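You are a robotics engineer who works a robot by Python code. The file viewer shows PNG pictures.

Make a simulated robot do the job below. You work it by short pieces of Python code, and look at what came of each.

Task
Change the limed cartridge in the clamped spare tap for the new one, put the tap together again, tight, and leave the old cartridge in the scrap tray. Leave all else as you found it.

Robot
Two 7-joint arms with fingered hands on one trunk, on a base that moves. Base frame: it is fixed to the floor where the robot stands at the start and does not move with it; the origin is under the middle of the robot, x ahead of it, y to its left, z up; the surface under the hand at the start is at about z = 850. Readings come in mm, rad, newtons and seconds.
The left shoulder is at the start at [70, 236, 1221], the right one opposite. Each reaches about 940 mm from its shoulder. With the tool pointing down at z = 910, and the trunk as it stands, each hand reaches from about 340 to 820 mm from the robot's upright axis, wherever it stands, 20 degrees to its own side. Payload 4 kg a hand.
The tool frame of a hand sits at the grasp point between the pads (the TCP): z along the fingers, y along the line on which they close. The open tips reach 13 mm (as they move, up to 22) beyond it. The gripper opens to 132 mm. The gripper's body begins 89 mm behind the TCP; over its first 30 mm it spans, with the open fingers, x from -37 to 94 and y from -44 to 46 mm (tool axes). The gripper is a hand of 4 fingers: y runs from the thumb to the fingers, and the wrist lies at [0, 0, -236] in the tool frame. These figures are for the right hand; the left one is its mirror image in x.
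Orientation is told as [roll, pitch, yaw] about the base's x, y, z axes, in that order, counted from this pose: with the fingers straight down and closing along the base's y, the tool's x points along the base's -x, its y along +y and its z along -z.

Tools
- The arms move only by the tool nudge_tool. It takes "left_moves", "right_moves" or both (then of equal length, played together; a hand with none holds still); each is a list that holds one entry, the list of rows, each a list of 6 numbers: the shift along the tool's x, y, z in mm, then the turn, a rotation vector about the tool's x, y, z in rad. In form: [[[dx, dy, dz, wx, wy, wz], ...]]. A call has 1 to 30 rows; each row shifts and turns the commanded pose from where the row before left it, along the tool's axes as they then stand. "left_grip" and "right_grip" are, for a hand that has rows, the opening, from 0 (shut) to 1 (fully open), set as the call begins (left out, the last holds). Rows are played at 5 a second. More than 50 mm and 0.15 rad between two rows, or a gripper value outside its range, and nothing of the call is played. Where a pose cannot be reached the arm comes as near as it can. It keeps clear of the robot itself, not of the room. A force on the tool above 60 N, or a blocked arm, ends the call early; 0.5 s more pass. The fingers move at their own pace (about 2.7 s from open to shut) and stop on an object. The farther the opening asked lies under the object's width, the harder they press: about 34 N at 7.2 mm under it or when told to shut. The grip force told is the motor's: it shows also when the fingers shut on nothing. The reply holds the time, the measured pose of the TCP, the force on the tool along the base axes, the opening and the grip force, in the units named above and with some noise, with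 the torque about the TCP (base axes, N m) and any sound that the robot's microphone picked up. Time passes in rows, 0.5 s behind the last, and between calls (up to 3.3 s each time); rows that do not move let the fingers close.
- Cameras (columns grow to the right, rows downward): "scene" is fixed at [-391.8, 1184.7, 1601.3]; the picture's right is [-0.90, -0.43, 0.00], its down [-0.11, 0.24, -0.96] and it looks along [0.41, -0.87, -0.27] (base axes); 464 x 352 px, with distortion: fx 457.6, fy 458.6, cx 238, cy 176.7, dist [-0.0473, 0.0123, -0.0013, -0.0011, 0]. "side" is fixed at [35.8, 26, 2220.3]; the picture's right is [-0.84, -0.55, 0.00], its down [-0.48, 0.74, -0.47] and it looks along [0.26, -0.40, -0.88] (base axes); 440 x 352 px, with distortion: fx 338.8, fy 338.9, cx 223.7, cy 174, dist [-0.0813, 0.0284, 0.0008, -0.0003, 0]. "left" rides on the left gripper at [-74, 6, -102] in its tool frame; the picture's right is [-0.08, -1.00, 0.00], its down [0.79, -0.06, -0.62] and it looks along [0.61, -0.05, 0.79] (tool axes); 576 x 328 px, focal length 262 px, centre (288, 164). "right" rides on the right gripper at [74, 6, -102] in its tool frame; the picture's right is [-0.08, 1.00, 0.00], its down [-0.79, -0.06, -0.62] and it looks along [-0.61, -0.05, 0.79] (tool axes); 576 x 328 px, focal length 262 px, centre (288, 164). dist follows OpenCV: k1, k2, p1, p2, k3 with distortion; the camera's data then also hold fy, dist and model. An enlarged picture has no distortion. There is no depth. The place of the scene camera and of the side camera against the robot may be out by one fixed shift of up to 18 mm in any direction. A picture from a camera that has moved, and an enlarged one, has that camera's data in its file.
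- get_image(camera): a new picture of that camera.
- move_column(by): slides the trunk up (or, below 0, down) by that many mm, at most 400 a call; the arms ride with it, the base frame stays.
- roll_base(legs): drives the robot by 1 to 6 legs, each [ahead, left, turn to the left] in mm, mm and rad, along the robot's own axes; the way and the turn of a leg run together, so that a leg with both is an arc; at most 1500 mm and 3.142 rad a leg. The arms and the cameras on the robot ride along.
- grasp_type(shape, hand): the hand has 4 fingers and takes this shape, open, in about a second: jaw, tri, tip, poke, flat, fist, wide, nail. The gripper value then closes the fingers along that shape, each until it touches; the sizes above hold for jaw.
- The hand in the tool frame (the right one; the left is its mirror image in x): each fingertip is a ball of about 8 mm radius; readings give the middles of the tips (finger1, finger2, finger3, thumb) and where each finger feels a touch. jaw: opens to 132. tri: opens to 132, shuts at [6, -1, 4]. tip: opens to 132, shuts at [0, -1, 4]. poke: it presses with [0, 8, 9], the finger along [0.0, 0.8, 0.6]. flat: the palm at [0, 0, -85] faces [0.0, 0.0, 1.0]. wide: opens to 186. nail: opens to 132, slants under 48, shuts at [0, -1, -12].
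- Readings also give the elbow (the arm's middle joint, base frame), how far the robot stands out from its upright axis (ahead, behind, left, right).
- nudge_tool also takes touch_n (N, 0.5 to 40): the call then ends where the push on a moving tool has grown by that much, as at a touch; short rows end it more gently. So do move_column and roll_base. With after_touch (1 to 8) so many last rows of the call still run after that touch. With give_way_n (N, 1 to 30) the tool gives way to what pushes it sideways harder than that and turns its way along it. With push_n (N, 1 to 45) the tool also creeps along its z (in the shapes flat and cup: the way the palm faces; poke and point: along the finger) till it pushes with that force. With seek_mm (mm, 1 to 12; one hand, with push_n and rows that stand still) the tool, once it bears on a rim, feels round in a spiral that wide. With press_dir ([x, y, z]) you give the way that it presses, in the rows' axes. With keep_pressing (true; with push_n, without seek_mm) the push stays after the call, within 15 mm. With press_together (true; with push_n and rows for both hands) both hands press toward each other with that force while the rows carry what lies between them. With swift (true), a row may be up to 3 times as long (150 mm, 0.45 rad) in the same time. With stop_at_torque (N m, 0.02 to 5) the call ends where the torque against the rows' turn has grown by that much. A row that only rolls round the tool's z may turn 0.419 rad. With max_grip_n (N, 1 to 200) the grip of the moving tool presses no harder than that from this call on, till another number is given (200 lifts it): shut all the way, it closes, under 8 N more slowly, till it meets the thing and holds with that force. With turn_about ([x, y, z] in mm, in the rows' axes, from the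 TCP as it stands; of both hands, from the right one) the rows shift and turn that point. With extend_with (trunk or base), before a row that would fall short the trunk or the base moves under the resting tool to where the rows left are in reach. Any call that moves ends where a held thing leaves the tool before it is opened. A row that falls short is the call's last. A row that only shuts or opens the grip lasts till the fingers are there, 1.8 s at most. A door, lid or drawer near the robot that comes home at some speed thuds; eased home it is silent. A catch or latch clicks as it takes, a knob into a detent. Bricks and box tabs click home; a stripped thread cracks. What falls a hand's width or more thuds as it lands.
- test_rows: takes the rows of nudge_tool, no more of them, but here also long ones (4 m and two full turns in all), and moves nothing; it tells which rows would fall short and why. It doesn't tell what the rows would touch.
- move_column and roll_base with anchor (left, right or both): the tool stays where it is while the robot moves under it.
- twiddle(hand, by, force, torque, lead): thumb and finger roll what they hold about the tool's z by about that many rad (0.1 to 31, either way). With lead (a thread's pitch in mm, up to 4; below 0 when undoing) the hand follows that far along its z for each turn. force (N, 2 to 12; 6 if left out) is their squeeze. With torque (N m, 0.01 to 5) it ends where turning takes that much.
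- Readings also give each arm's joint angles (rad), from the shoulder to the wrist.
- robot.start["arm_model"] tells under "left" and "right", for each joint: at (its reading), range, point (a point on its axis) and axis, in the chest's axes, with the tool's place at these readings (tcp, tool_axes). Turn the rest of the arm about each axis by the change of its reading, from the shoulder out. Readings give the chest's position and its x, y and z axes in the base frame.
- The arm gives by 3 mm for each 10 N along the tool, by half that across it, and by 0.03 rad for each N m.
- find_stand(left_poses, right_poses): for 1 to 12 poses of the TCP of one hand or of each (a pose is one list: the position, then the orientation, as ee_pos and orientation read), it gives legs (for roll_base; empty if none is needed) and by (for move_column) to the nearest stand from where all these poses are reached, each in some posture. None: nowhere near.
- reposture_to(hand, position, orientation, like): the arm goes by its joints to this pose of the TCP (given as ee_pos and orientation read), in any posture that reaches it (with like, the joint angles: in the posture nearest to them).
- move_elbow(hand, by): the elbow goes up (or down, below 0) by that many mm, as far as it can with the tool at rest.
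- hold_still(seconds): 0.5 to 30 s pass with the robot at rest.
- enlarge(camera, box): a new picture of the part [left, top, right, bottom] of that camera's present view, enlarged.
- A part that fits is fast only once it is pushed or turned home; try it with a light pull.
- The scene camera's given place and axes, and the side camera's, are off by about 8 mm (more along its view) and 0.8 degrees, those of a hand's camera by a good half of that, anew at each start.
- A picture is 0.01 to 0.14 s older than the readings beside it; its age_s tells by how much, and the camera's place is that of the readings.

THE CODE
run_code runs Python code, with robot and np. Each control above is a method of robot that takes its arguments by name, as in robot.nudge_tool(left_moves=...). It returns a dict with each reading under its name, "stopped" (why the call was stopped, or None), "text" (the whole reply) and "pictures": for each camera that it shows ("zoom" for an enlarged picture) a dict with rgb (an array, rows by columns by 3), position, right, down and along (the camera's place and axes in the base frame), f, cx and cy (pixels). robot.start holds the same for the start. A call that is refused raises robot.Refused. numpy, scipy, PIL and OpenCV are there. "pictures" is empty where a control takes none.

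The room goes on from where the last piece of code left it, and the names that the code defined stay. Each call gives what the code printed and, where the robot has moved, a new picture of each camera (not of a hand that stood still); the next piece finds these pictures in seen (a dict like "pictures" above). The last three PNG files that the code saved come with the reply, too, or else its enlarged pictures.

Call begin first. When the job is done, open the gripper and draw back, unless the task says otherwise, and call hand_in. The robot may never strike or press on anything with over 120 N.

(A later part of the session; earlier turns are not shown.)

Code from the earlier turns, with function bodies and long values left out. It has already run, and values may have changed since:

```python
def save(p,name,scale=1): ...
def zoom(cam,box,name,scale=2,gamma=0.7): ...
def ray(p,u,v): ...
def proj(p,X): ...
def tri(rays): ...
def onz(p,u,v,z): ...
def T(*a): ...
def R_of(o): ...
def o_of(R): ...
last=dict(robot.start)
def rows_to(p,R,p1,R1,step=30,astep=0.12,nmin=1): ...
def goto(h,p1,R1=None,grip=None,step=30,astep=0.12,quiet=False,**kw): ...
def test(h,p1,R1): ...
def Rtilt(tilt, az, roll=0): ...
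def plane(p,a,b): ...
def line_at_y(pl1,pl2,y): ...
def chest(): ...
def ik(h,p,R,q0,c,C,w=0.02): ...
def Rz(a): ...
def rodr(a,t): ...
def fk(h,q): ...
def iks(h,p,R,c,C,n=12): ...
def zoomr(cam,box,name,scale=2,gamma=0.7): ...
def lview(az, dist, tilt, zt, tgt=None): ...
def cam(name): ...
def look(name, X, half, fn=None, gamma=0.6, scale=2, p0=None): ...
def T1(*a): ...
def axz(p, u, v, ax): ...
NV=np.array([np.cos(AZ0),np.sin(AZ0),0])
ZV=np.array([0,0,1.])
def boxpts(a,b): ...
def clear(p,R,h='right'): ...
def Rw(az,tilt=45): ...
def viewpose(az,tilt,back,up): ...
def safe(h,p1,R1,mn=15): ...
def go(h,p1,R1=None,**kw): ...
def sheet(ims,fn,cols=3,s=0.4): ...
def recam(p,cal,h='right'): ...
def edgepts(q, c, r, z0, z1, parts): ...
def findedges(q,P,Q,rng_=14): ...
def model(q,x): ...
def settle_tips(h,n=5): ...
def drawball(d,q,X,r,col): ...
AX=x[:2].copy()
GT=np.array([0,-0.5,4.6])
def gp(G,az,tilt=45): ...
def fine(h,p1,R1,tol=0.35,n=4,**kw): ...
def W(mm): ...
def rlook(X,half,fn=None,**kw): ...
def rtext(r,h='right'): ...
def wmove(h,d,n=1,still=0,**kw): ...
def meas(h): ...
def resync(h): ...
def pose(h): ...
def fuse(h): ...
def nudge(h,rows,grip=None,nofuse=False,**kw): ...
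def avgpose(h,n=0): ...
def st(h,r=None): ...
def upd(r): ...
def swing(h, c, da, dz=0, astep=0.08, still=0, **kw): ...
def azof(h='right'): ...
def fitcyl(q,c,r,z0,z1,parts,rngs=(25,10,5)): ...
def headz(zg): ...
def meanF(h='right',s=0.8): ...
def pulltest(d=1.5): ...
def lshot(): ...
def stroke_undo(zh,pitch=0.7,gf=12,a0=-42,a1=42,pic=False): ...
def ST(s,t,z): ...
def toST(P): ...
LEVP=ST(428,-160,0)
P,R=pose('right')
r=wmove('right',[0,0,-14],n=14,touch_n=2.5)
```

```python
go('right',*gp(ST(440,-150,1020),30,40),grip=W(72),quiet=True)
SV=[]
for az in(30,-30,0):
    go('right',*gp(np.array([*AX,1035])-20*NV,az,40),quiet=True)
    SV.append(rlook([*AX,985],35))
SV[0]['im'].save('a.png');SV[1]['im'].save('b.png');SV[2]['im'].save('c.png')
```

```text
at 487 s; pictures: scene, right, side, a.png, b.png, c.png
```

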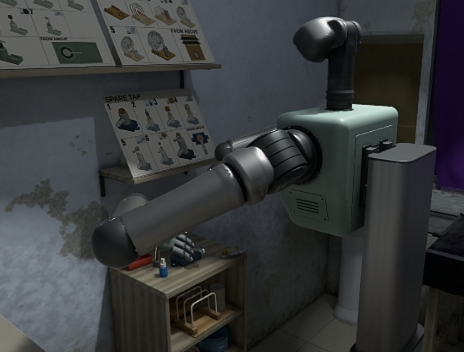

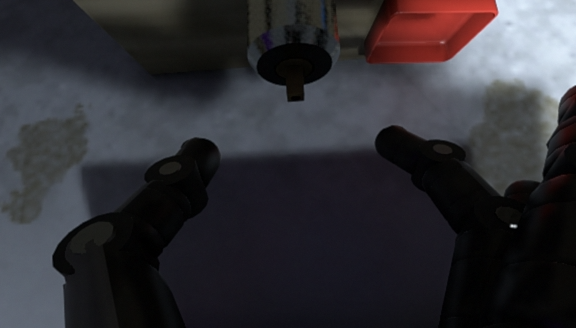

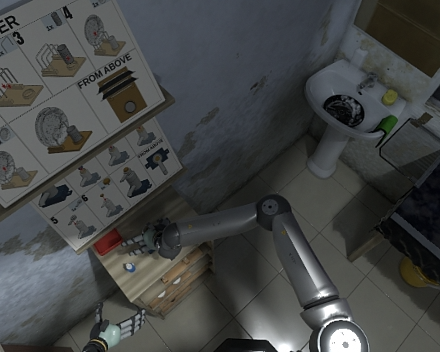

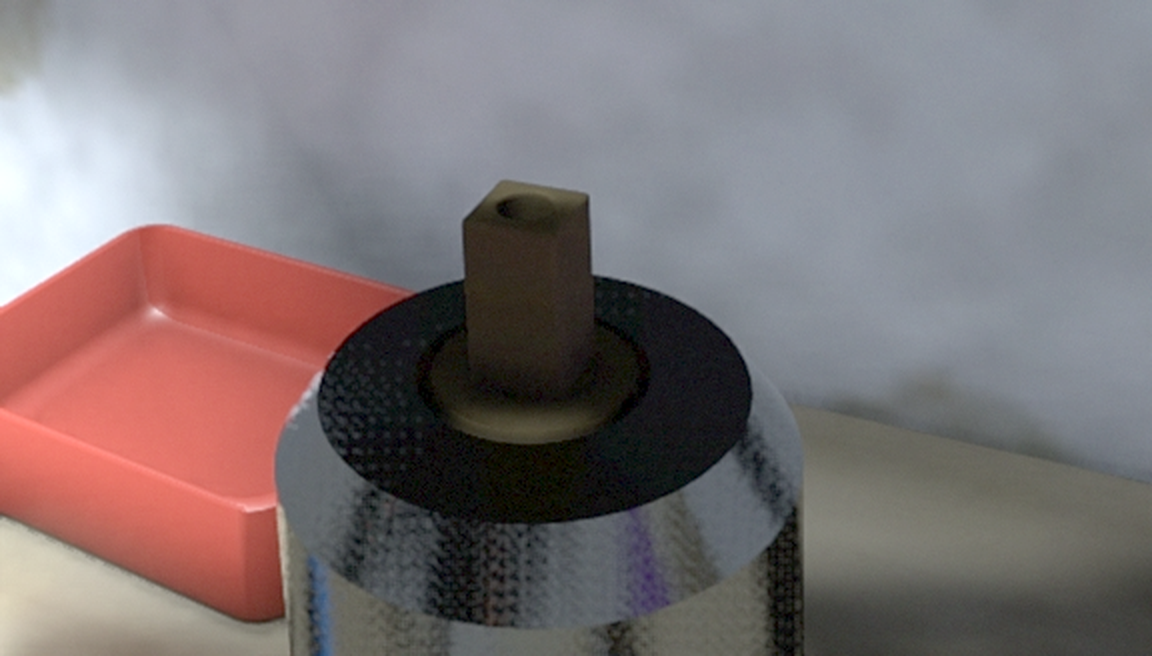

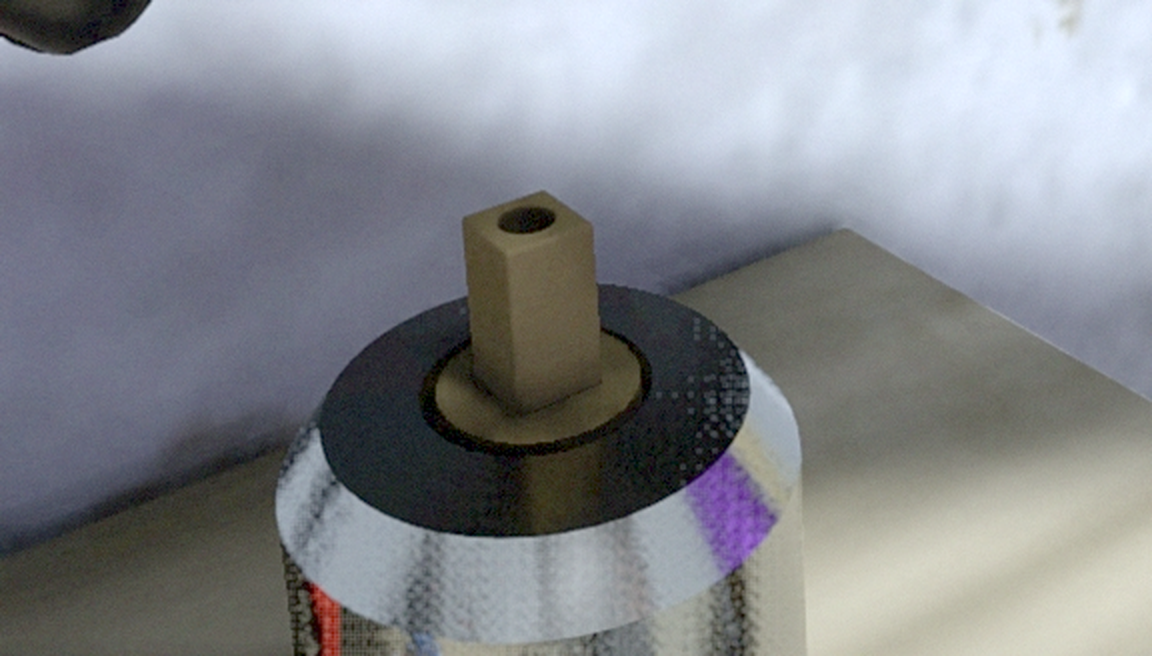

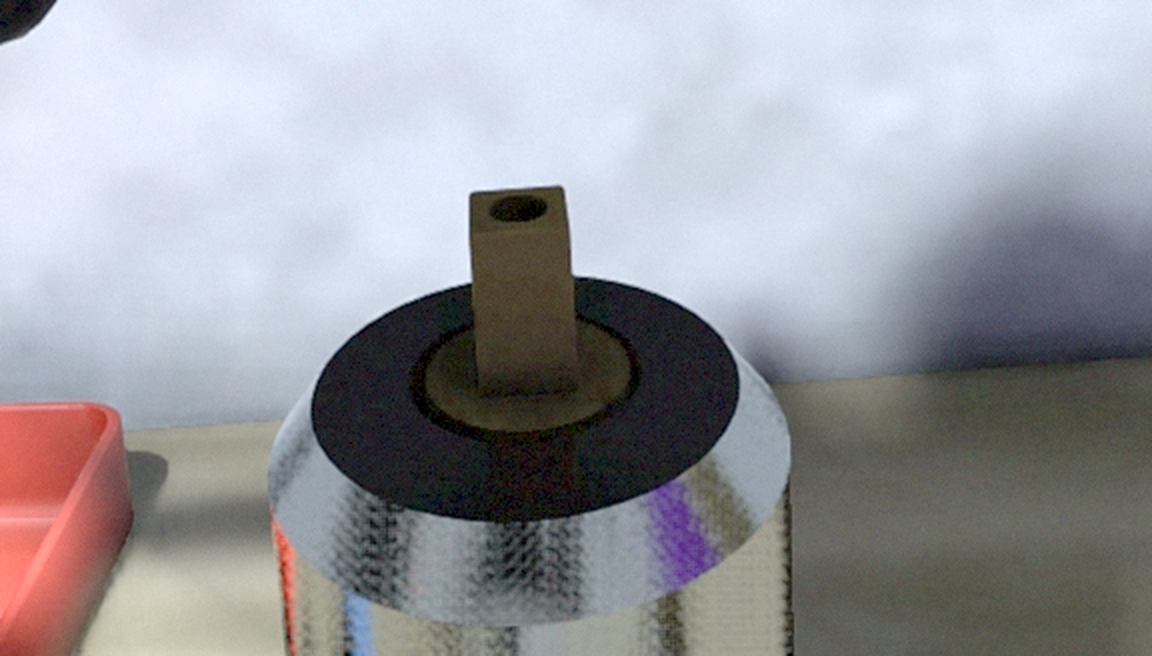

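```python
X,e=T1((SV[0],527,208),(SV[1],527,220),(SV[2],518,208));print('stem hole',X,e,toST(X));STEM=X
for nm,o in dict(FL=[(463,220),(508,252),(471,236)],FR=[(553,232),(593,227),(568,228)],BR=[(589,194),(544,190),(563,185)],BL=[(502,180),(463,217),(470,193)]).items():
    Y,e=T1(*[(SV[i],*o[i]) for i in range(3)]);print(nm,toST(Y)-toST(X),e)
print('cover top',axz(SV[2],311,410,AX),axz(SV[2],739,385,AX),'hole',axz(SV[2],411,383,AX),axz(SV[2],641,368,AX),'collar',axz(SV[2],425,383,AX),axz(SV[2],630,370,AX),'shoulder',axz(SV[2],268,480,AX),axz(SV[2],791,450,AX))
go('right',*gp([*AX,1000],0,45),quiet=True)
go('right',*gp([*AX,962],0,45),step=10,touch_n=5)
r=nudge('right',[[0]*6]*6,grip=W(44),max_grip_n=18);st('right');print(meanF())
for i in range(2):
    r=wmove('right',[0,0,2.5],n=2,touch_n=8,nofuse=True);print(meanF(),r['stopped'],r['right_ft_torque'],r['right_width'])
    if r['stopped']:break
q=rlook([*AX,955],50,'a.png')
```

```text
stem hole [ 497.383 -173.839  999.184] [0.6 0.6 1. ] [524.9 -45.6 999.2]
FL [-4.9  4.8  0. ] [0.6 0.6 1. ]
FR [-4.8 -4.8  0.1] [0.9 0.9 1. ]
BR [ 5.  -4.8  0. ] [0.6 0.6 0.9]
BL [ 4.6  4.9 -0.1] [0.7 0.6 1. ]
cover top (22.9, 980.3) (-21.46, 979.96) hole (12.61, 981.01) (-11.37, 981.05) collar (11.17, 980.76) (-10.22, 980.78) shoulder (27.73, 973.83) (-26.71, 973.34)
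right G [ 497.2 -173.3  961.8] meas-cmd [-0.5  0.7 -0.6] ori [ 0.    -0.786 -0.25 ] F [0.2, -0.5, -1.3] T [0.01, 0.01, -0.01] w 70.6 gf 0.1 touch None stop None
right G [ 497.2 -173.1  961.7] meas-cmd [-0.   0.6 -0.6] ori [ 0.    -0.786 -0.25 ] F [-0.6, -0.3, 0.3] T [0.0, 0.03, 0.01] w 47.2 gf 14.6 touch [None, [0.0, 26.9, 4.1], None, [-0.3, -26.7, 3.6]] stop None
[ 0.16 -0.25  0.03]
[ 0.23  0.2  -0.42] None [0.02, 0.03, -0.04] 46.9
[ 0.31  0.   -0.33] None [0.04, 0.02, -0.03] 46.9
at 496 s; pictures: scene, right, side, a.png
```

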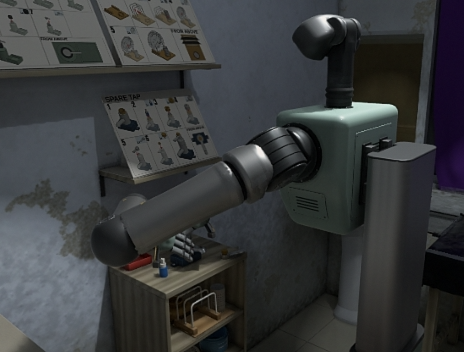

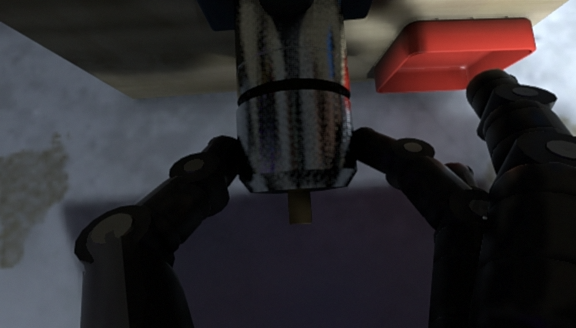

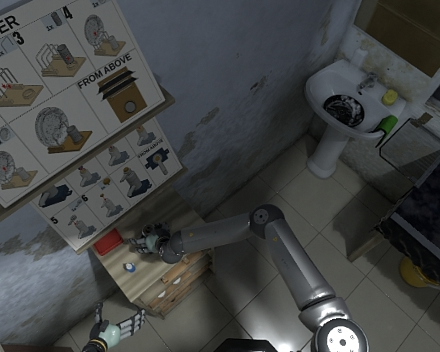

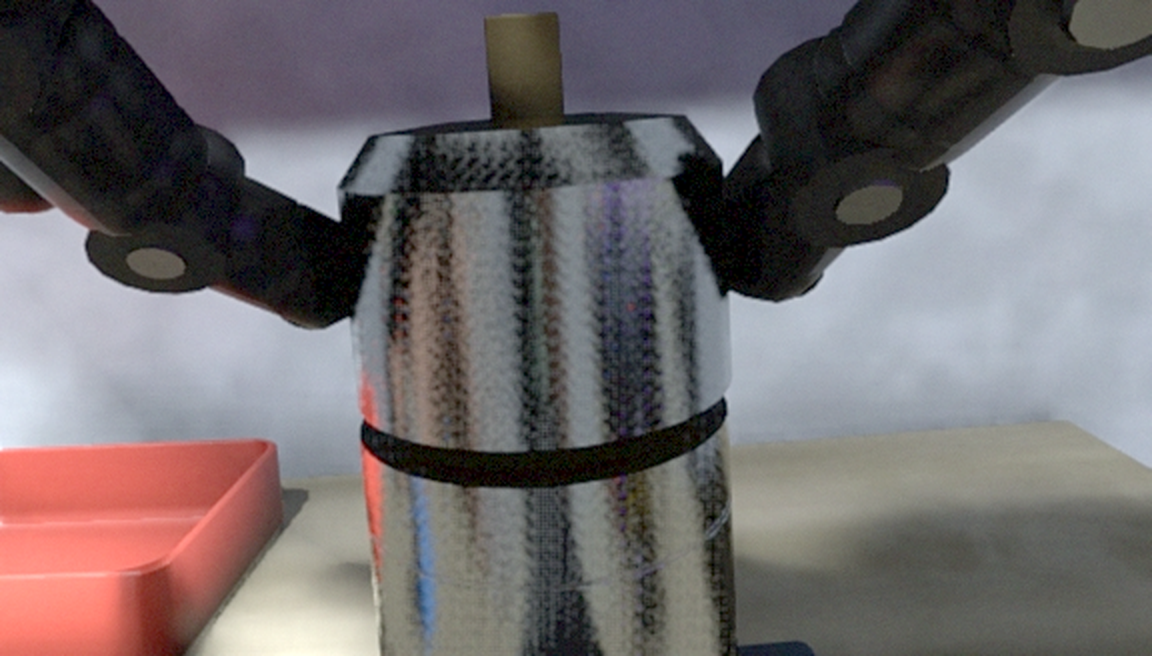

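```python
print(axz(q,361,438,AX),axz(q,727,410,AX),axz(q,360,418,AX),axz(q,731,385,AX))
wmove('right',[0,0,-4.7],n=3,nofuse=True)
nudge('right',[[0]*6]*3,grip=W(64))
go('right',*gp([*AX,968.5],0,42),step=5)
r=nudge('right',[[0]*6]*6,grip=W(42),max_grip_n=18);st('right');print(meanF())
COV_G0=pose('right')[0]+pose('right')[1]@GT
r=wmove('right',[0,0,66],n=16,touch_n=6,nofuse=True);st('right');print(clear(*pose('right')))
q=rlook([*AX,985],60,'a.png');L=look('left',[*AX,985],60,'b.png')
```

```text
(26.69, 942.99) (-26.78, 944.11) (26.61, 945.92) (-27.4, 947.89)
right G [ 497.2 -173.6  968.6] meas-cmd [-0.7 -0.2  0.6] ori [ 0.007 -0.732 -0.252] F [-0.1, -0.5, -0.6] T [0.0, -0.02, 0.02] w 63.5 gf 0.1 touch None stop None
right G [ 497.  -173.5  968.6] meas-cmd [-0.9  0.   0. ] ori [ 0.004 -0.732 -0.253] F [-0.1, 0.5, 0.0] T [0.03, -0.02, 0.01] w 47.8 gf 18.3 touch [None, [-0.3, 26.1, 5.2], None, [0.0, -26.2, 2.9]] stop None
[0.34 0.1  0.19]
right G [ 497.  -173.5 1034.6] meas-cmd [ 0.5 -0.4  0. ] ori [ 0.006 -0.733 -0.254] F [0.5, -0.6, -1.4] T [0.01, -0.04, 0.02] w 47.8 gf 17.6 touch [None, [-0.1, 26.3, 4.6], None, [0.3, -26.2, 3.1]] stop None
(52.5, 175.7)
at 507 s; pictures: scene, right, side, a.png, b.png
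```

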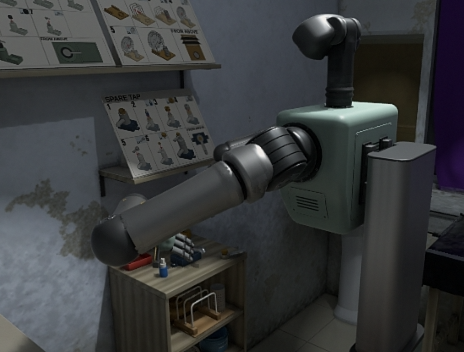

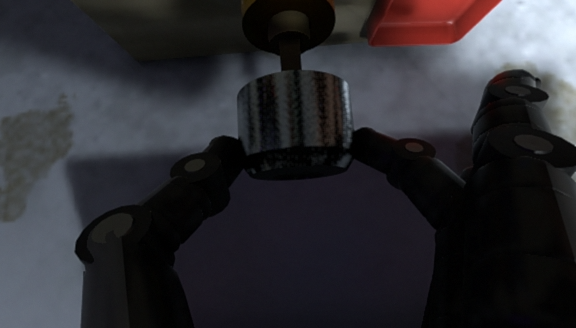

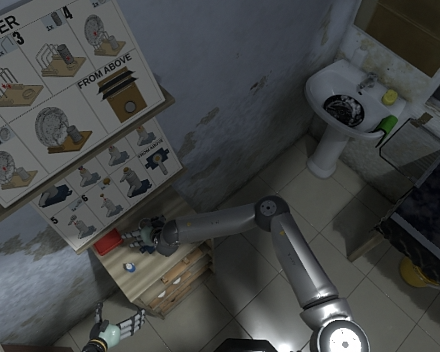

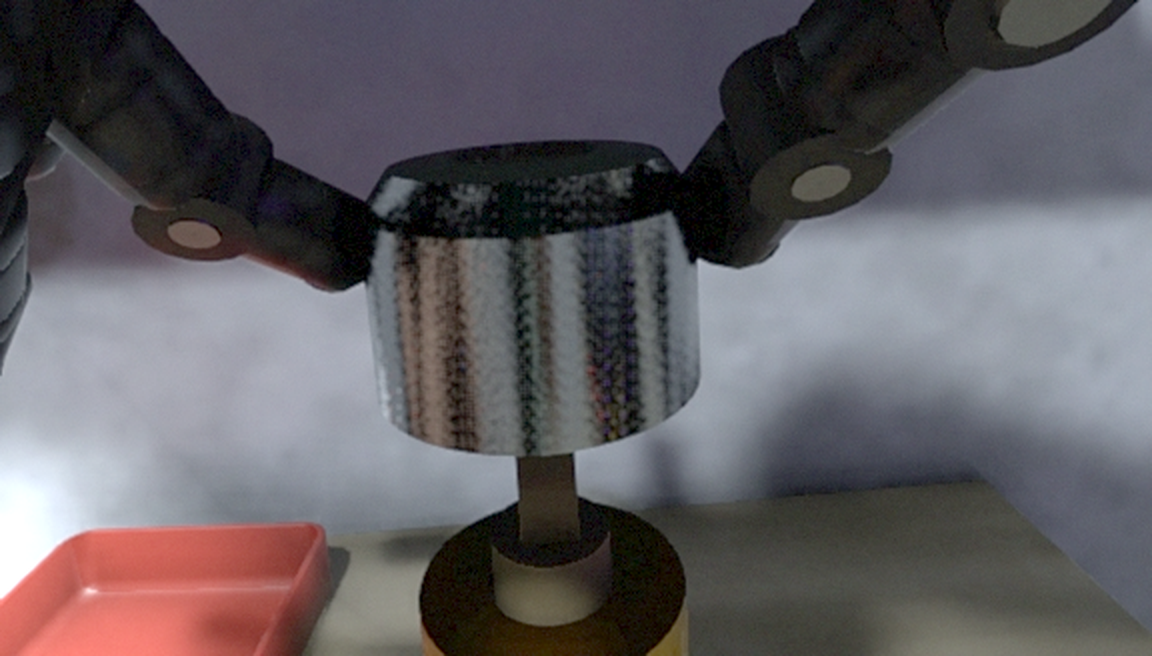

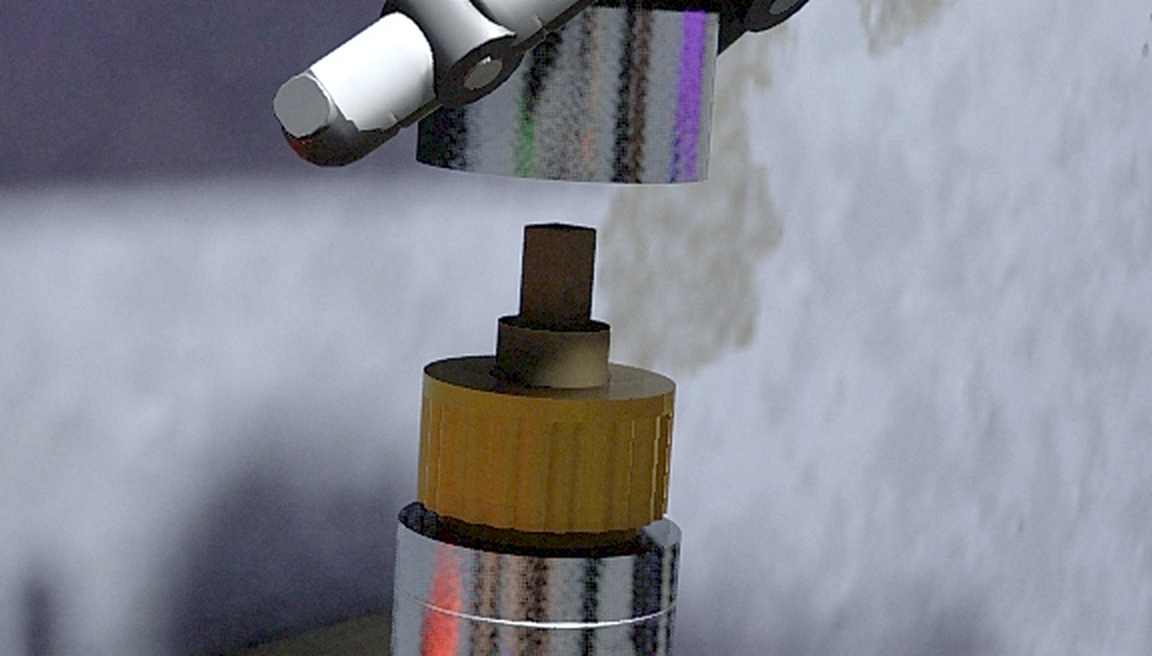

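```python
COVP=ST(655,-200,0)
go('right',*gp(ST(525,-170,1034),15,42),step=15,astep=0.06)
go('right',*gp(ST(600,-200,950),15,42),step=15)
go('right',*gp(COVP+ZV*890,15,42),step=15,touch_n=4)
print(last['right_joint angles'],last['right_elbow'])
P,R=pose('right');print([toST(P+R@np.array(t)) for t in last['right_fingertips']])
r=wmove('right',[0,0,-18],n=18,touch_n=2.5);st('right')
q=rlook(COVP+ZV*870,60,'a.png')
```

```text
right G [ 466.9 -294.5 1034.1] meas-cmd [ 0.4 -0.2  0.2] ori [ 0.004 -0.731  0.012] F [0.1, 0.1, 0.3] T [0.01, 0.0, -0.01] w 47.8 gf 18.7 touch [None, [-0.4, 25.7, 5.2], None, [0.1, -26.7, 3.4]] stop None
right G [ 532.2 -342.   950.3] meas-cmd [0.4 0.1 0.6] ori [ 0.004 -0.731  0.012] F [-0.1, 0.2, -0.4] T [0.02, -0.01, 0.02] w 47.8 gf 18.3 touch [None, [0.1, 26.3, 5.4], None, [-0.3, -26.0, 2.2]] stop None
right G [ 576.4 -352.2  903.2] meas-cmd [0. 0. 0.] ori [-0.001 -0.736  0.011] F [0.3, 0.2, -1.3] T [0.02, 0.01, 0.04] w 47.3 gf 17.8 touch [None, [-0.3, 26.4, 4.4], None, [-0.4, -26.4, 3.1]] stop None
['right hand out of reach, approached as far as the arm can: row 5 (row 5: the arm is stretched; short by 6.0 mm and 0.0 rad)']
[1.171, 0.169, -2.334, 0.173, -0.094, 0.382, 0.557] [115.2, -231.8, 1245.8]
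[array([ 604.7, -121. ,  890.6]), array([ 637.2, -167.5,  902.4]), array([ 636.7, -110.9,  921.8]), array([ 653.3, -229.9,  904.2])]
right G [ 570.2 -351.2  891. ] meas-cmd [-0.7  0.1  0.6] ori [-0.001 -0.738  0.011] F [-0.7, -0.2, 0.1] T [0.0, -0.04, 0.0] w 47.3 gf 18.3 touch [None, [-0.5, 25.7, 4.8], None, [0.2, -25.3, 3.9]] stop None
at 519 s; pictures: scene, right, side, a.png
```

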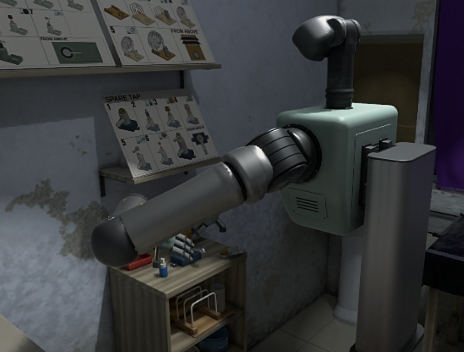

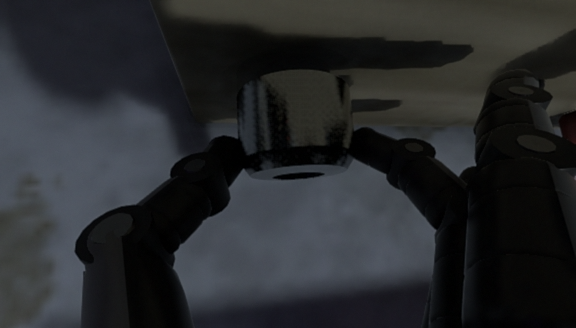

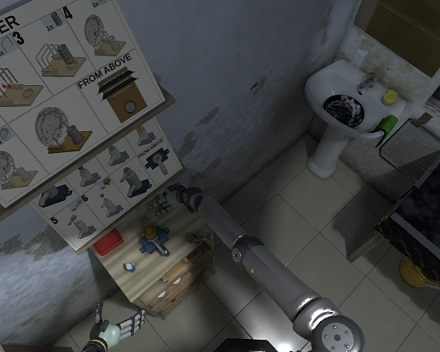

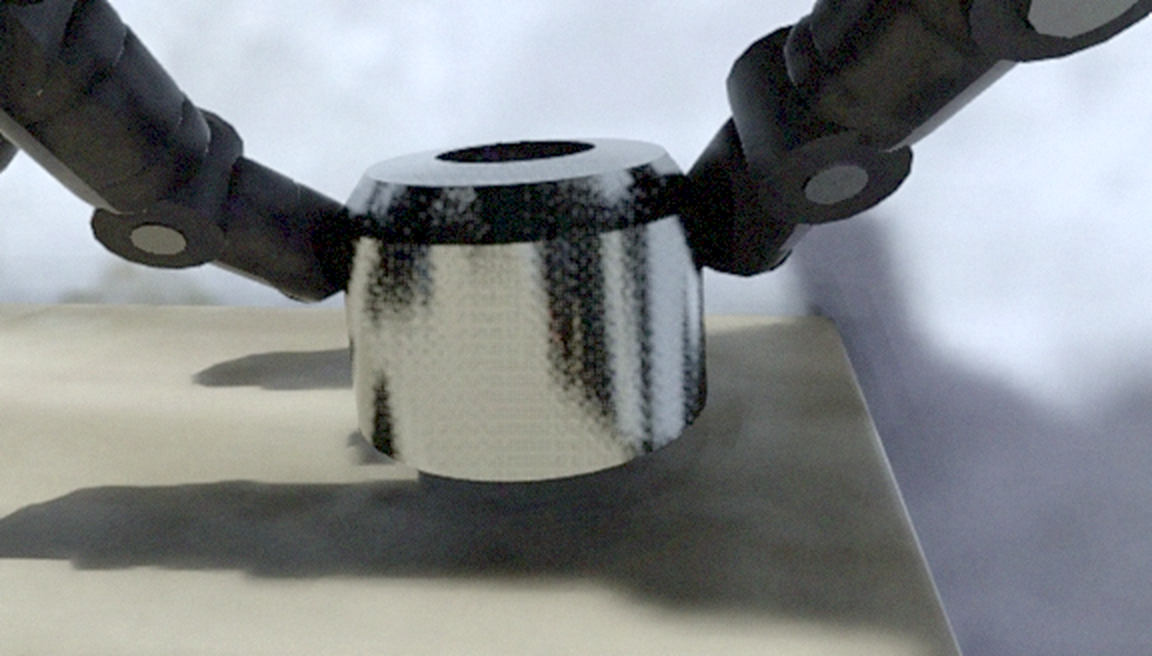

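```python
print(last['text'].split('\n')[-8:-4])
go('right',*gp(ST(630,-200,905),15,42),step=10)
r=upd(robot.move_column(by=-70,anchor='both'));resync('left');resync('right');st('right');print(r['chest position'],r['right_joint angles'])
COVP=ST(645,-200,0)
go('right',*gp(COVP+ZV*895,15,42),step=10)
go('right',*gp(COVP+ZV*886,15,42),step=5,touch_n=4)
r=wmove('right',[0,0,-14],n=14,touch_n=2.5);st('right');print(r['right_joint angles'])
q=rlook(COVP+ZV*870,60,'a.png')
```

```text
['right_joint angles: [1.164, 0.175, -2.545, 0.201, 0.035, 0.358, 0.78]', 'right_elbow: [109.5, -237.2, 1239.9]', "right joints allow a turn about the tool's z of: [0.0, 0.0]", 'trunk travel left (down, up): [-881.0, 59.0]']
right G [ 560.4 -348.9  905.6] meas-cmd [-0.8  0.5  0.7] ori [ 0.005 -0.734  0.012] F [0.2, 0.4, 0.1] T [-0.02, 0.01, 0.02] w 47.3 gf 17.6 touch [None, [0.4, 26.0, 4.7], None, [-0.2, -25.9, 2.8]] stop None
right G [ 560.  -349.7  906.2] meas-cmd [0. 0. 0.] ori [ 0.003 -0.734  0.01 ] F [-0.2, -0.1, -0.4] T [-0.05, 0.04, -0.03] w 47.2 gf 17.6 touch [None, [0.1, 25.7, 4.5], None, [-0.7, -26.3, 3.3]] stop None
[-182.6, 125.7, 1334.2] [1.518, 0.449, -2.347, 0.888, -0.183, 0.096, 0.541]
right G [ 575.3 -352.4  894.9] meas-cmd [-0.3  0.7 -0.1] ori [ 0.003 -0.733  0.012] F [-0.5, 0.7, -1.2] T [-0.03, 0.0, 0.0] w 47.2 gf 18.2 touch [None, [0.0, 26.4, 5.3], None, [-0.2, -25.8, 3.3]] stop None
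right G [ 575.5 -353.2  885.5] meas-cmd [-0.2 -0.1 -0.9] ori [ 0.003 -0.733  0.012] F [-0.3, 0.0, -0.8] T [0.02, 0.0, 0.03] w 47.2 gf 17.7 touch [None, [-0.1, 26.3, 4.8], None, [0.4, -26.6, 3.0]] stop None
right G [ 575.9 -352.5  875. ] meas-cmd [0. 0. 0.] ori [ 0.005 -0.734  0.011] F [-0.3, 1.0, 1.2] T [0.03, -0.01, 0.02] w 47.2 gf 17.7 touch [None, [0.4, 25.8, 4.8], None, [0.3, -26.1, 3.2]] stop stopped in row 13 (right hand): the force on the tool changed by as much as was asked; the commanded pose now lies on the row's line, as far along as the tool got
[1.354, 0.365, -2.161, 0.609, -0.241, 0.187, 0.386]
at 527 s; pictures: scene, right, side, a.png
```

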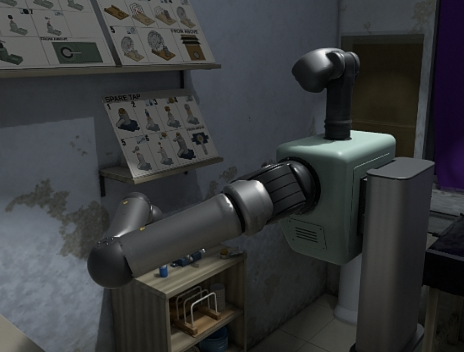

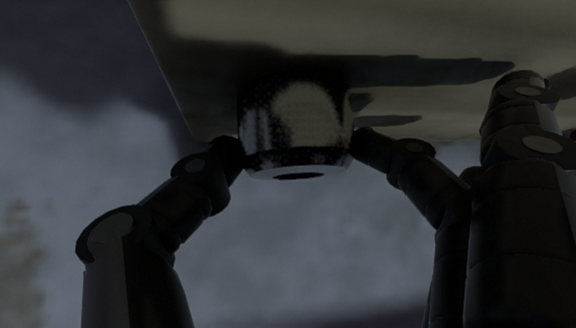

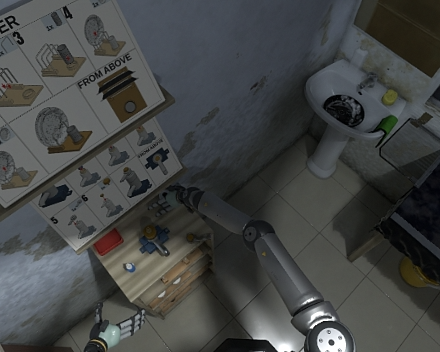

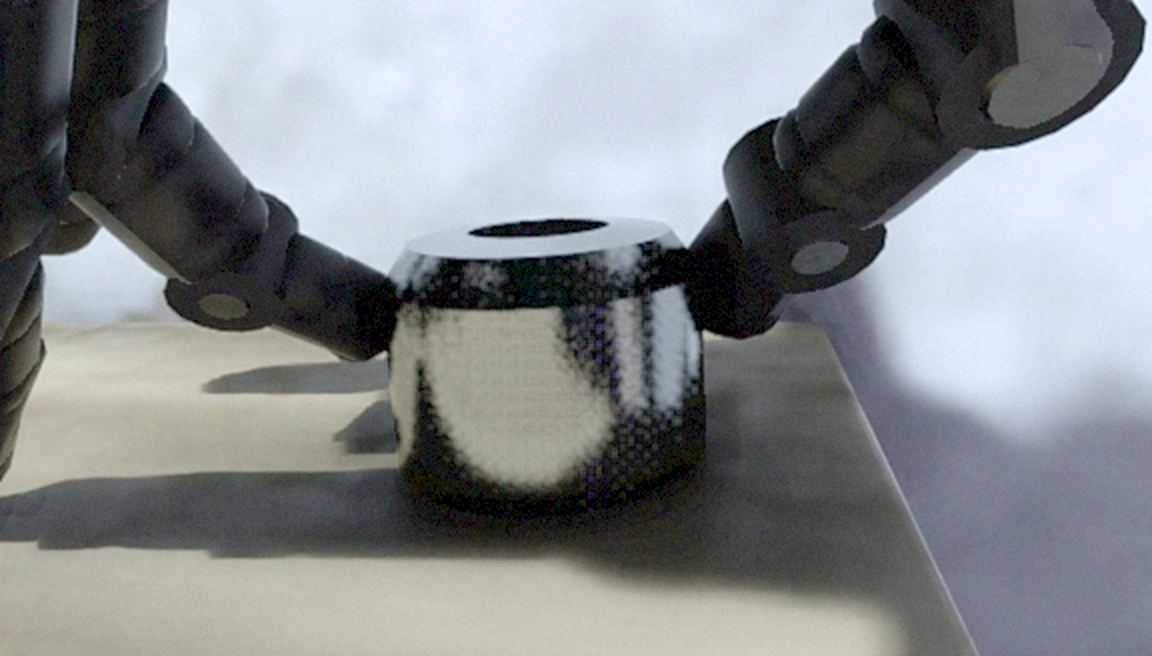

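```python
COV_G=pose('right')[0]+pose('right')[1]@GT
nudge('right',[[0]*6]*3,grip=W(68))
q=rlook(COVP+ZV*870,60)
wmove('right',[0,0,45],n=4,touch_n=4)
go('right',*gp(ST(540,-190,1020),10,45),quiet=True)
go('right',*gp(np.array([*AX,1030])-10*NV,0,45),quiet=True)
go('right',*gp(np.array([*AX,1000])-10*NV,-40,45),quiet=True)
go('right',*gp([*AX,960],-42,45),step=10,touch_n=5);go('right',*gp([*AX,960],-42,45))
print(last['right_joint angles'],last['chest position'])
NV0=rlook([*AX,965],45,'a.png');LN0=look('left',[*AX,965],50,'b.png')
```

```text
right G [ 497.  -173.3  960. ] meas-cmd [-0.7  0.4  0.1] ori [-0.004 -0.787 -0.977] F [-0.1, 0.4, -0.5] T [0.02, -0.01, 0.02] w 67.3 gf 0.0 touch None stop None
right G [ 497.6 -173.7  960. ] meas-cmd [ 0.8 -0.4 -0.1] ori [-0.006 -0.787 -0.985] F [0.2, 0.8, -0.7] T [-0.03, 0.0, 0.0] w 67.3 gf 0.1 touch None stop None
[1.527, -0.086, -2.03, 0.869, -1.332, -0.522, 1.772] [-182.0, 127.0, 1331.0]
at 540 s; pictures: scene, right, side, a.png, b.png
```

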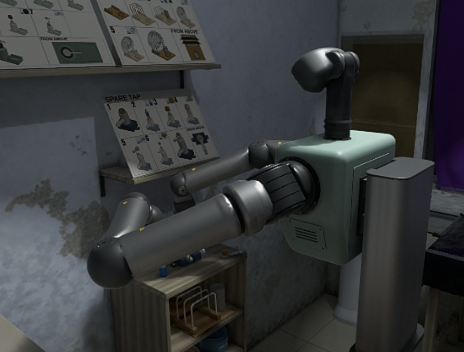

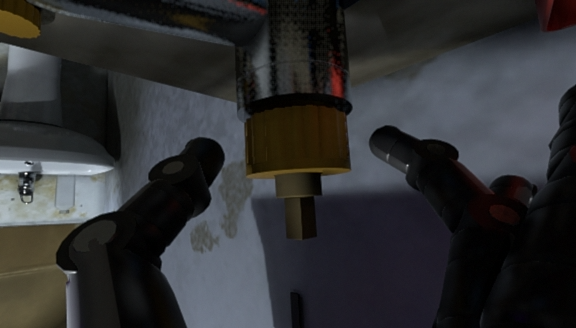

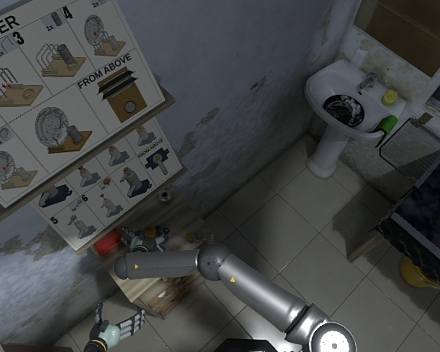

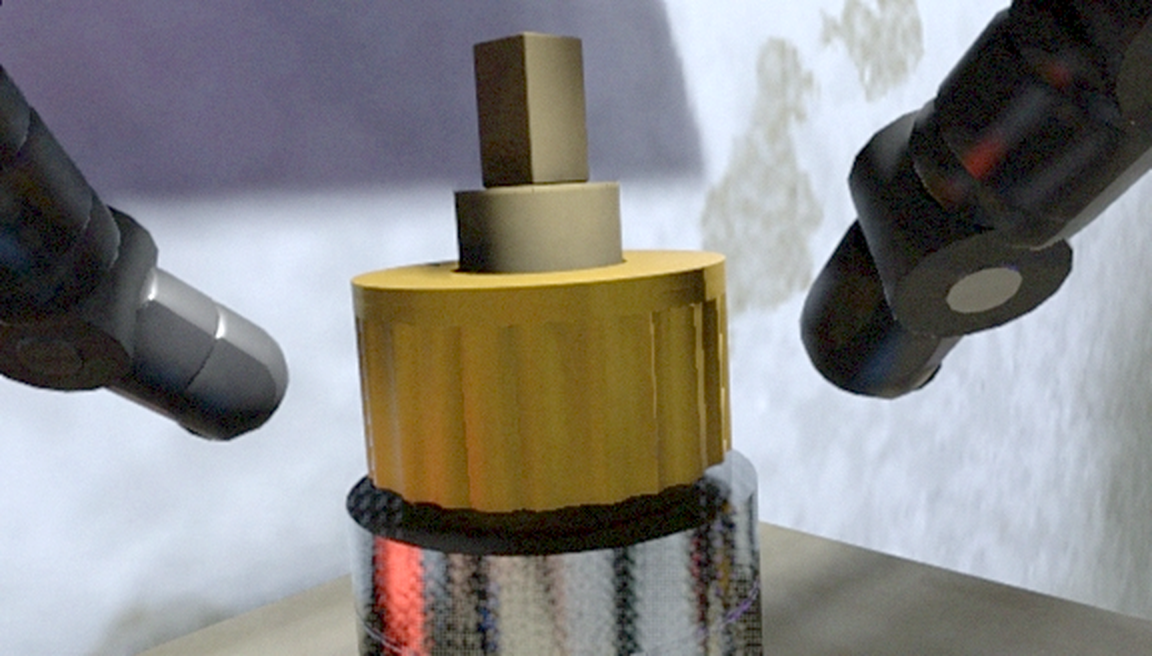

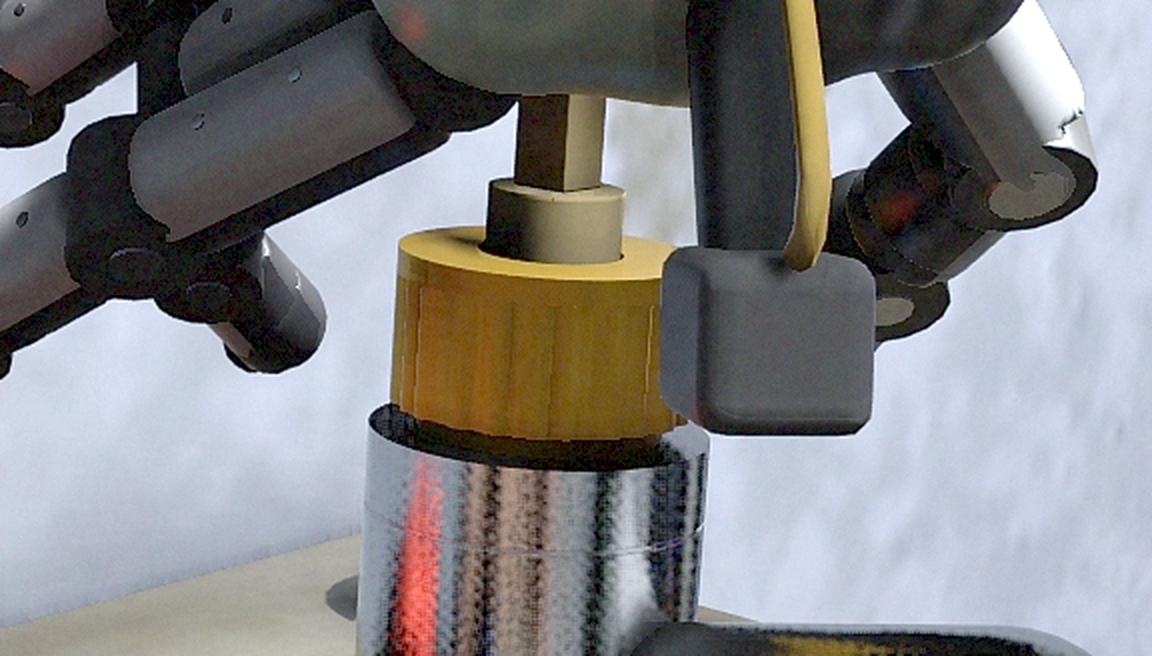

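```python
for nm,a_,b_ in [('nut top',(352,281),(725,257)),('nut bot',(370,478),(731,447)),('body top',(346,503),(757,475)),('collar top',(455,191),(619,183)),('stem top',(474,44),(581,38))]:
    print(nm,axz(NV0,*a_,AX),axz(NV0,*b_,AX))
r=nudge('right',[[0]*6]*6,grip=W(30),max_grip_n=30);st('right')
for i in range(9):
    r=swing('right',AX,np.radians(3 if i<6 else 8),astep=0.03,nofuse=True);print(round(azof(),1),r['right_force'],r['right_ft_torque'],r['right_width'],r['right_grasp_force'],r.get('right_touch'),r['stopped'])
    if r['stopped'] or abs(r['right_ft_torque'][2])>1.5:break
q=rlook([*AX,965],45,'a.png')
```

```text
nut top (24.26, 971.55) (-23.69, 972.41)
nut bot (23.83, 945.99) (-23.95, 947.59)
body top (27.04, 943.29) (-27.21, 944.1)
collar top (10.7, 982.13) (-10.47, 982.26)
stem top (7.25, 1000.42) (-6.32, 1000.68)
right G [ 497.6 -173.7  960. ] meas-cmd [ 1.  -0.6 -0.4] ori [-0.002 -0.786 -0.984] F [2.9, -0.5, 0.0] T [-0.01, -0.03, 0.08] w 41.4 gf 30.5 touch [None, [-0.2, 22.9, 4.9], None, [-0.1, -23.4, 1.8]] stop None
-39.2 [3.8, -0.6, 0.1] [0.05, -0.07, -0.15] 41.1 29.9 [None, [0.0, 24.0, 4.7], None, [-0.7, -22.8, 3.7]] None
-36.2 [3.1, 0.1, -0.3] [0.03, -0.06, -0.14] 40.6 29.9 [None, [0.1, 23.5, 5.2], None, [0.5, -22.2, 3.5]] None
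-33.2 [4.2, -1.6, 0.3] [0.08, -0.07, -0.15] 40.6 29.9 [None, [0.2, 23.8, 5.0], None, [-0.2, -21.6, 2.6]] None
-30.2 [2.9, -0.4, -0.5] [0.04, -0.06, -0.13] 40.6 30.3 [None, [0.4, 23.4, 5.6], None, [-0.3, -22.3, 3.5]] None
-27.2 [3.7, -0.9, 0.5] [0.04, -0.05, -0.06] 40.6 29.9 [None, [-0.1, 24.7, 5.2], None, [-0.1, -22.3, 3.6]] None
-24.2 [4.8, -0.4, 0.1] [0.07, -0.09, -0.11] 40.6 30.4 [None, [0.4, 23.6, 5.0], None, [-0.1, -21.5, 2.5]] None
-16.2 [3.8, 0.1, 0.5] [0.06, -0.03, -0.09] 40.5 29.9 [None, [0.4, 23.6, 4.9], None, [0.2, -22.0, 2.7]] None
-8.2 [4.3, 1.0, -0.5] [0.07, -0.05, -0.05] 40.6 29.9 [None, [0.5, 23.7, 5.0], None, [0.0, -22.3, 3.1]] None
-0.2 [5.4, 1.6, 0.0] [0.11, -0.01, -0.05] 40.8 30.2 [None, [0.3, 23.8, 5.0], None, [0.8, -21.4, 3.2]] None
at 550 s; pictures: scene, right, side, a.png
```

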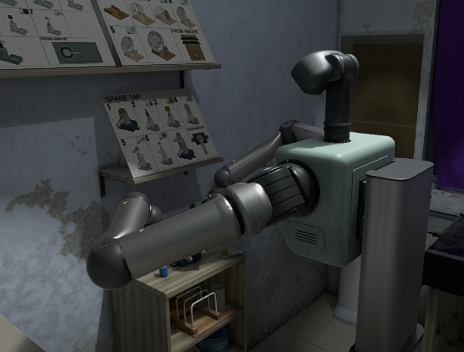

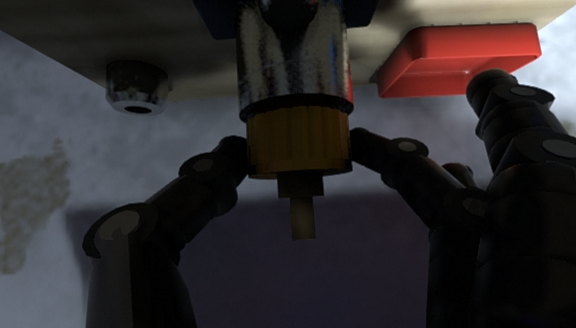

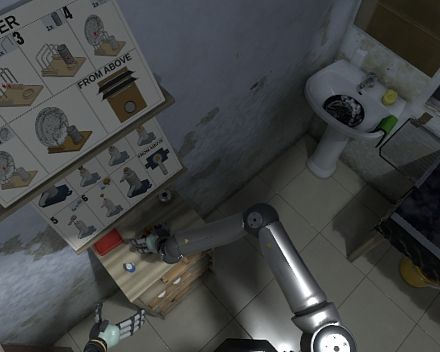

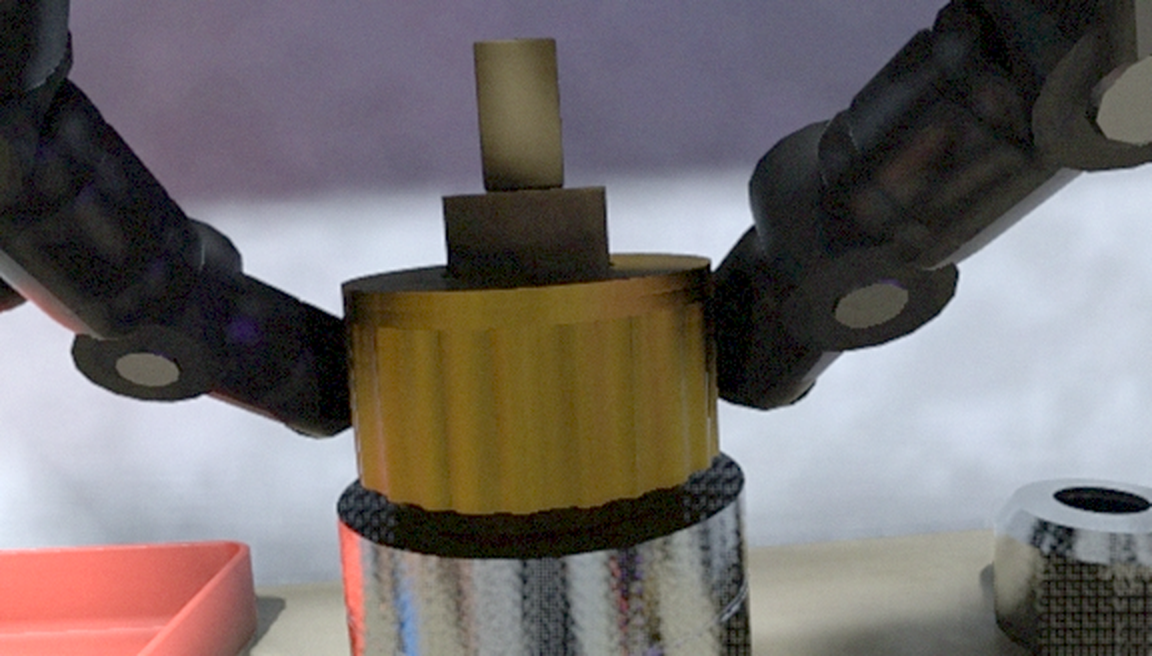

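```python
r=swing('right',AX,np.radians(42),dz=0.3,nofuse=True);st('right');nturned=84
def nutz(zg):
    q=rlook([*AX,968],40)
    y,e=fitcyl(q,AX,23.9,zg-8,zg,['side','front'],(30,10,5));y2,e2=fitcyl(q,AX,10.6,975,982.1,['side','front'],(30,10,5))
    return zg+y[1]-y2[1],y[0],y2,e,e2,q
def nut_undo(zn,pitch=2,gf=14,a0=-42,a1=42):
    nudge('right',[[0]*6]*2,grip=W(60))
    if abs(a0-azof())>1:swing('right',AX,np.radians(a0-azof()),astep=0.13,still=1)
    z,l,y2,e,e2,q=nutz(zn)
    go('right',*gp([*AX,z-11],a0),quiet=True)
    r=nudge('right',[[0]*6]*4,grip=W(36),max_grip_n=gf);F0=r['right_force'];w0=r['right_width']
    r=swing('right',AX,np.radians(a1-a0),dz=pitch*(a1-a0)/360,astep=0.1,nofuse=True)
    pt=pulltest(2)
    print(nturned,'z %.2f lat %.1f'%(z,l),y2.round(1),'e %.1f %.1f'%(e,e2),F0,w0,'end',r['right_force'],r['right_ft_torque'],r['right_width'],r['stopped'],'pull',pt)
    return z+pitch*(a1-a0)/360,q,r,pt
zn=972.4;ims=[]
for i in range(4):
    zn,q,r,pt=nut_undo(zn);nturned+=84;ims.append(q['im'])
    if r['stopped'] or pt[2]>-1.2:break
sheet(ims,'a.png',2,0.55)
```

```text
right G [ 497.5 -173.3  960.3] meas-cmd [-0.4  0.7  0.2] ori [-0.003 -0.788  0.48 ] F [4.7, 2.7, 0.3] T [0.08, -0.03, -0.02] w 40.3 gf 30.1 touch [None, [0.4, 22.5, 4.9], None, [-0.1, -23.0, 3.1]] stop None
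84 z 972.02 lat -0.1 [-0.3  0.6] e 1.3 0.5 [0.6, 0.1, -0.8] 42.1 end [3.8, 2.0, -0.8] [0.02, -0.04, -0.01] 41.9 None pull [-1.  -0.3 -0.8]
at 567 s; pictures: scene, right, side, a.png
```

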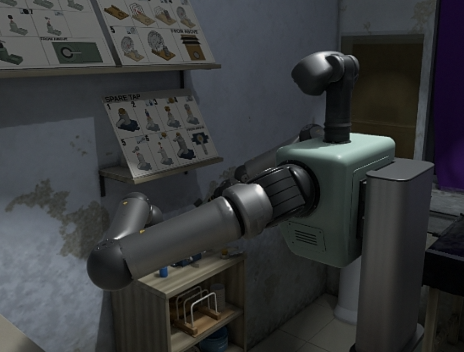

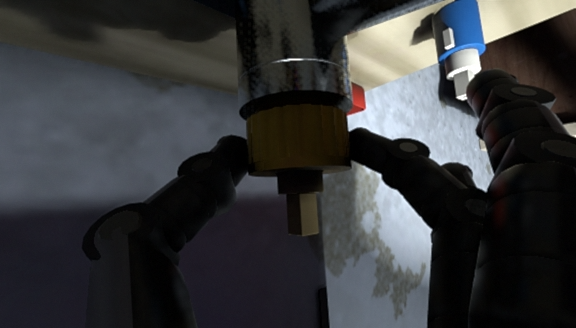

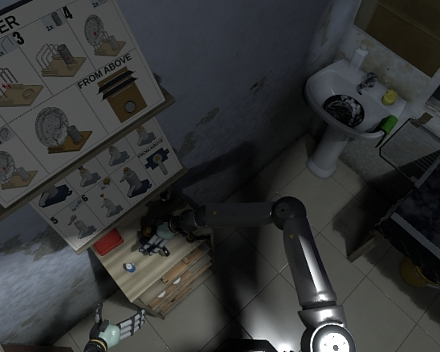

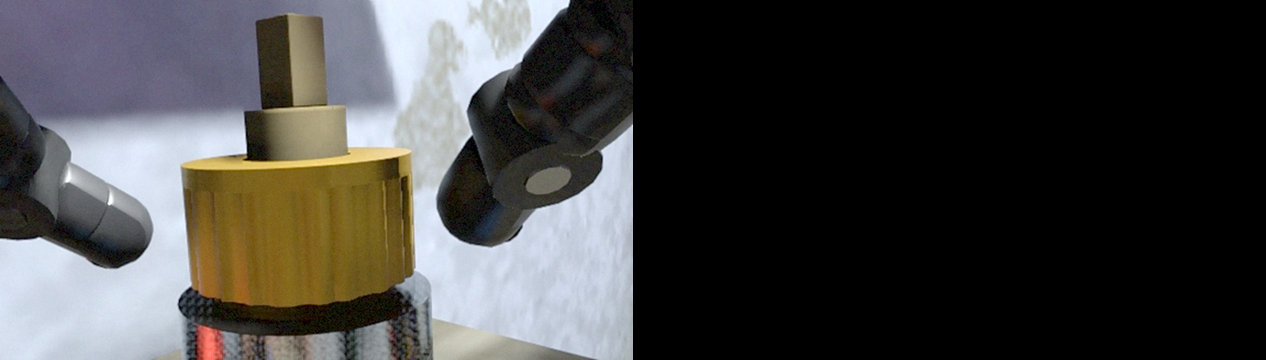

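```python
F0=meanF(s=1.5);a0_=nutz(zn)
wmove('right',[0,0,4],n=2,nofuse=True);F1=meanF(s=1.5);a1_=nutz(zn+1);print(F0,F1,a0_[:5],a1_[:5]);st('right')
wmove('right',[0,0,-4],n=2,nofuse=True)
sheet([a0_[5]['im'],a1_[5]['im']],'a.png',2,0.6)
```

```text
[ 3.07  1.05 -0.07] [ 4.17  1.62 -4.45] (np.float64(972.45694782166), np.float64(0.1889460717202821), array([0.339, 0.059]), np.float64(1.8222419697253782), np.float64(1.0116859265304694)) (np.float64(972.4796058805917), np.float64(0.5169779284553144), array([0.229, 3.54 ]), np.float64(1.3711578864811391), np.float64(1.0848553747531717))
right G [ 498.3 -173.6  965.3] meas-cmd [-0.7 -0.6 -2.3] ori [-0.002 -0.782  0.484] F [4.3, 0.9, -4.1] T [-0.01, 0.03, -0.02] w 41.9 gf 13.7 touch [None, [-0.1, 23.8, 4.7], None, [-1.5, -23.3, 4.0]] stop None
at 572 s; pictures: scene, side, a.png
```

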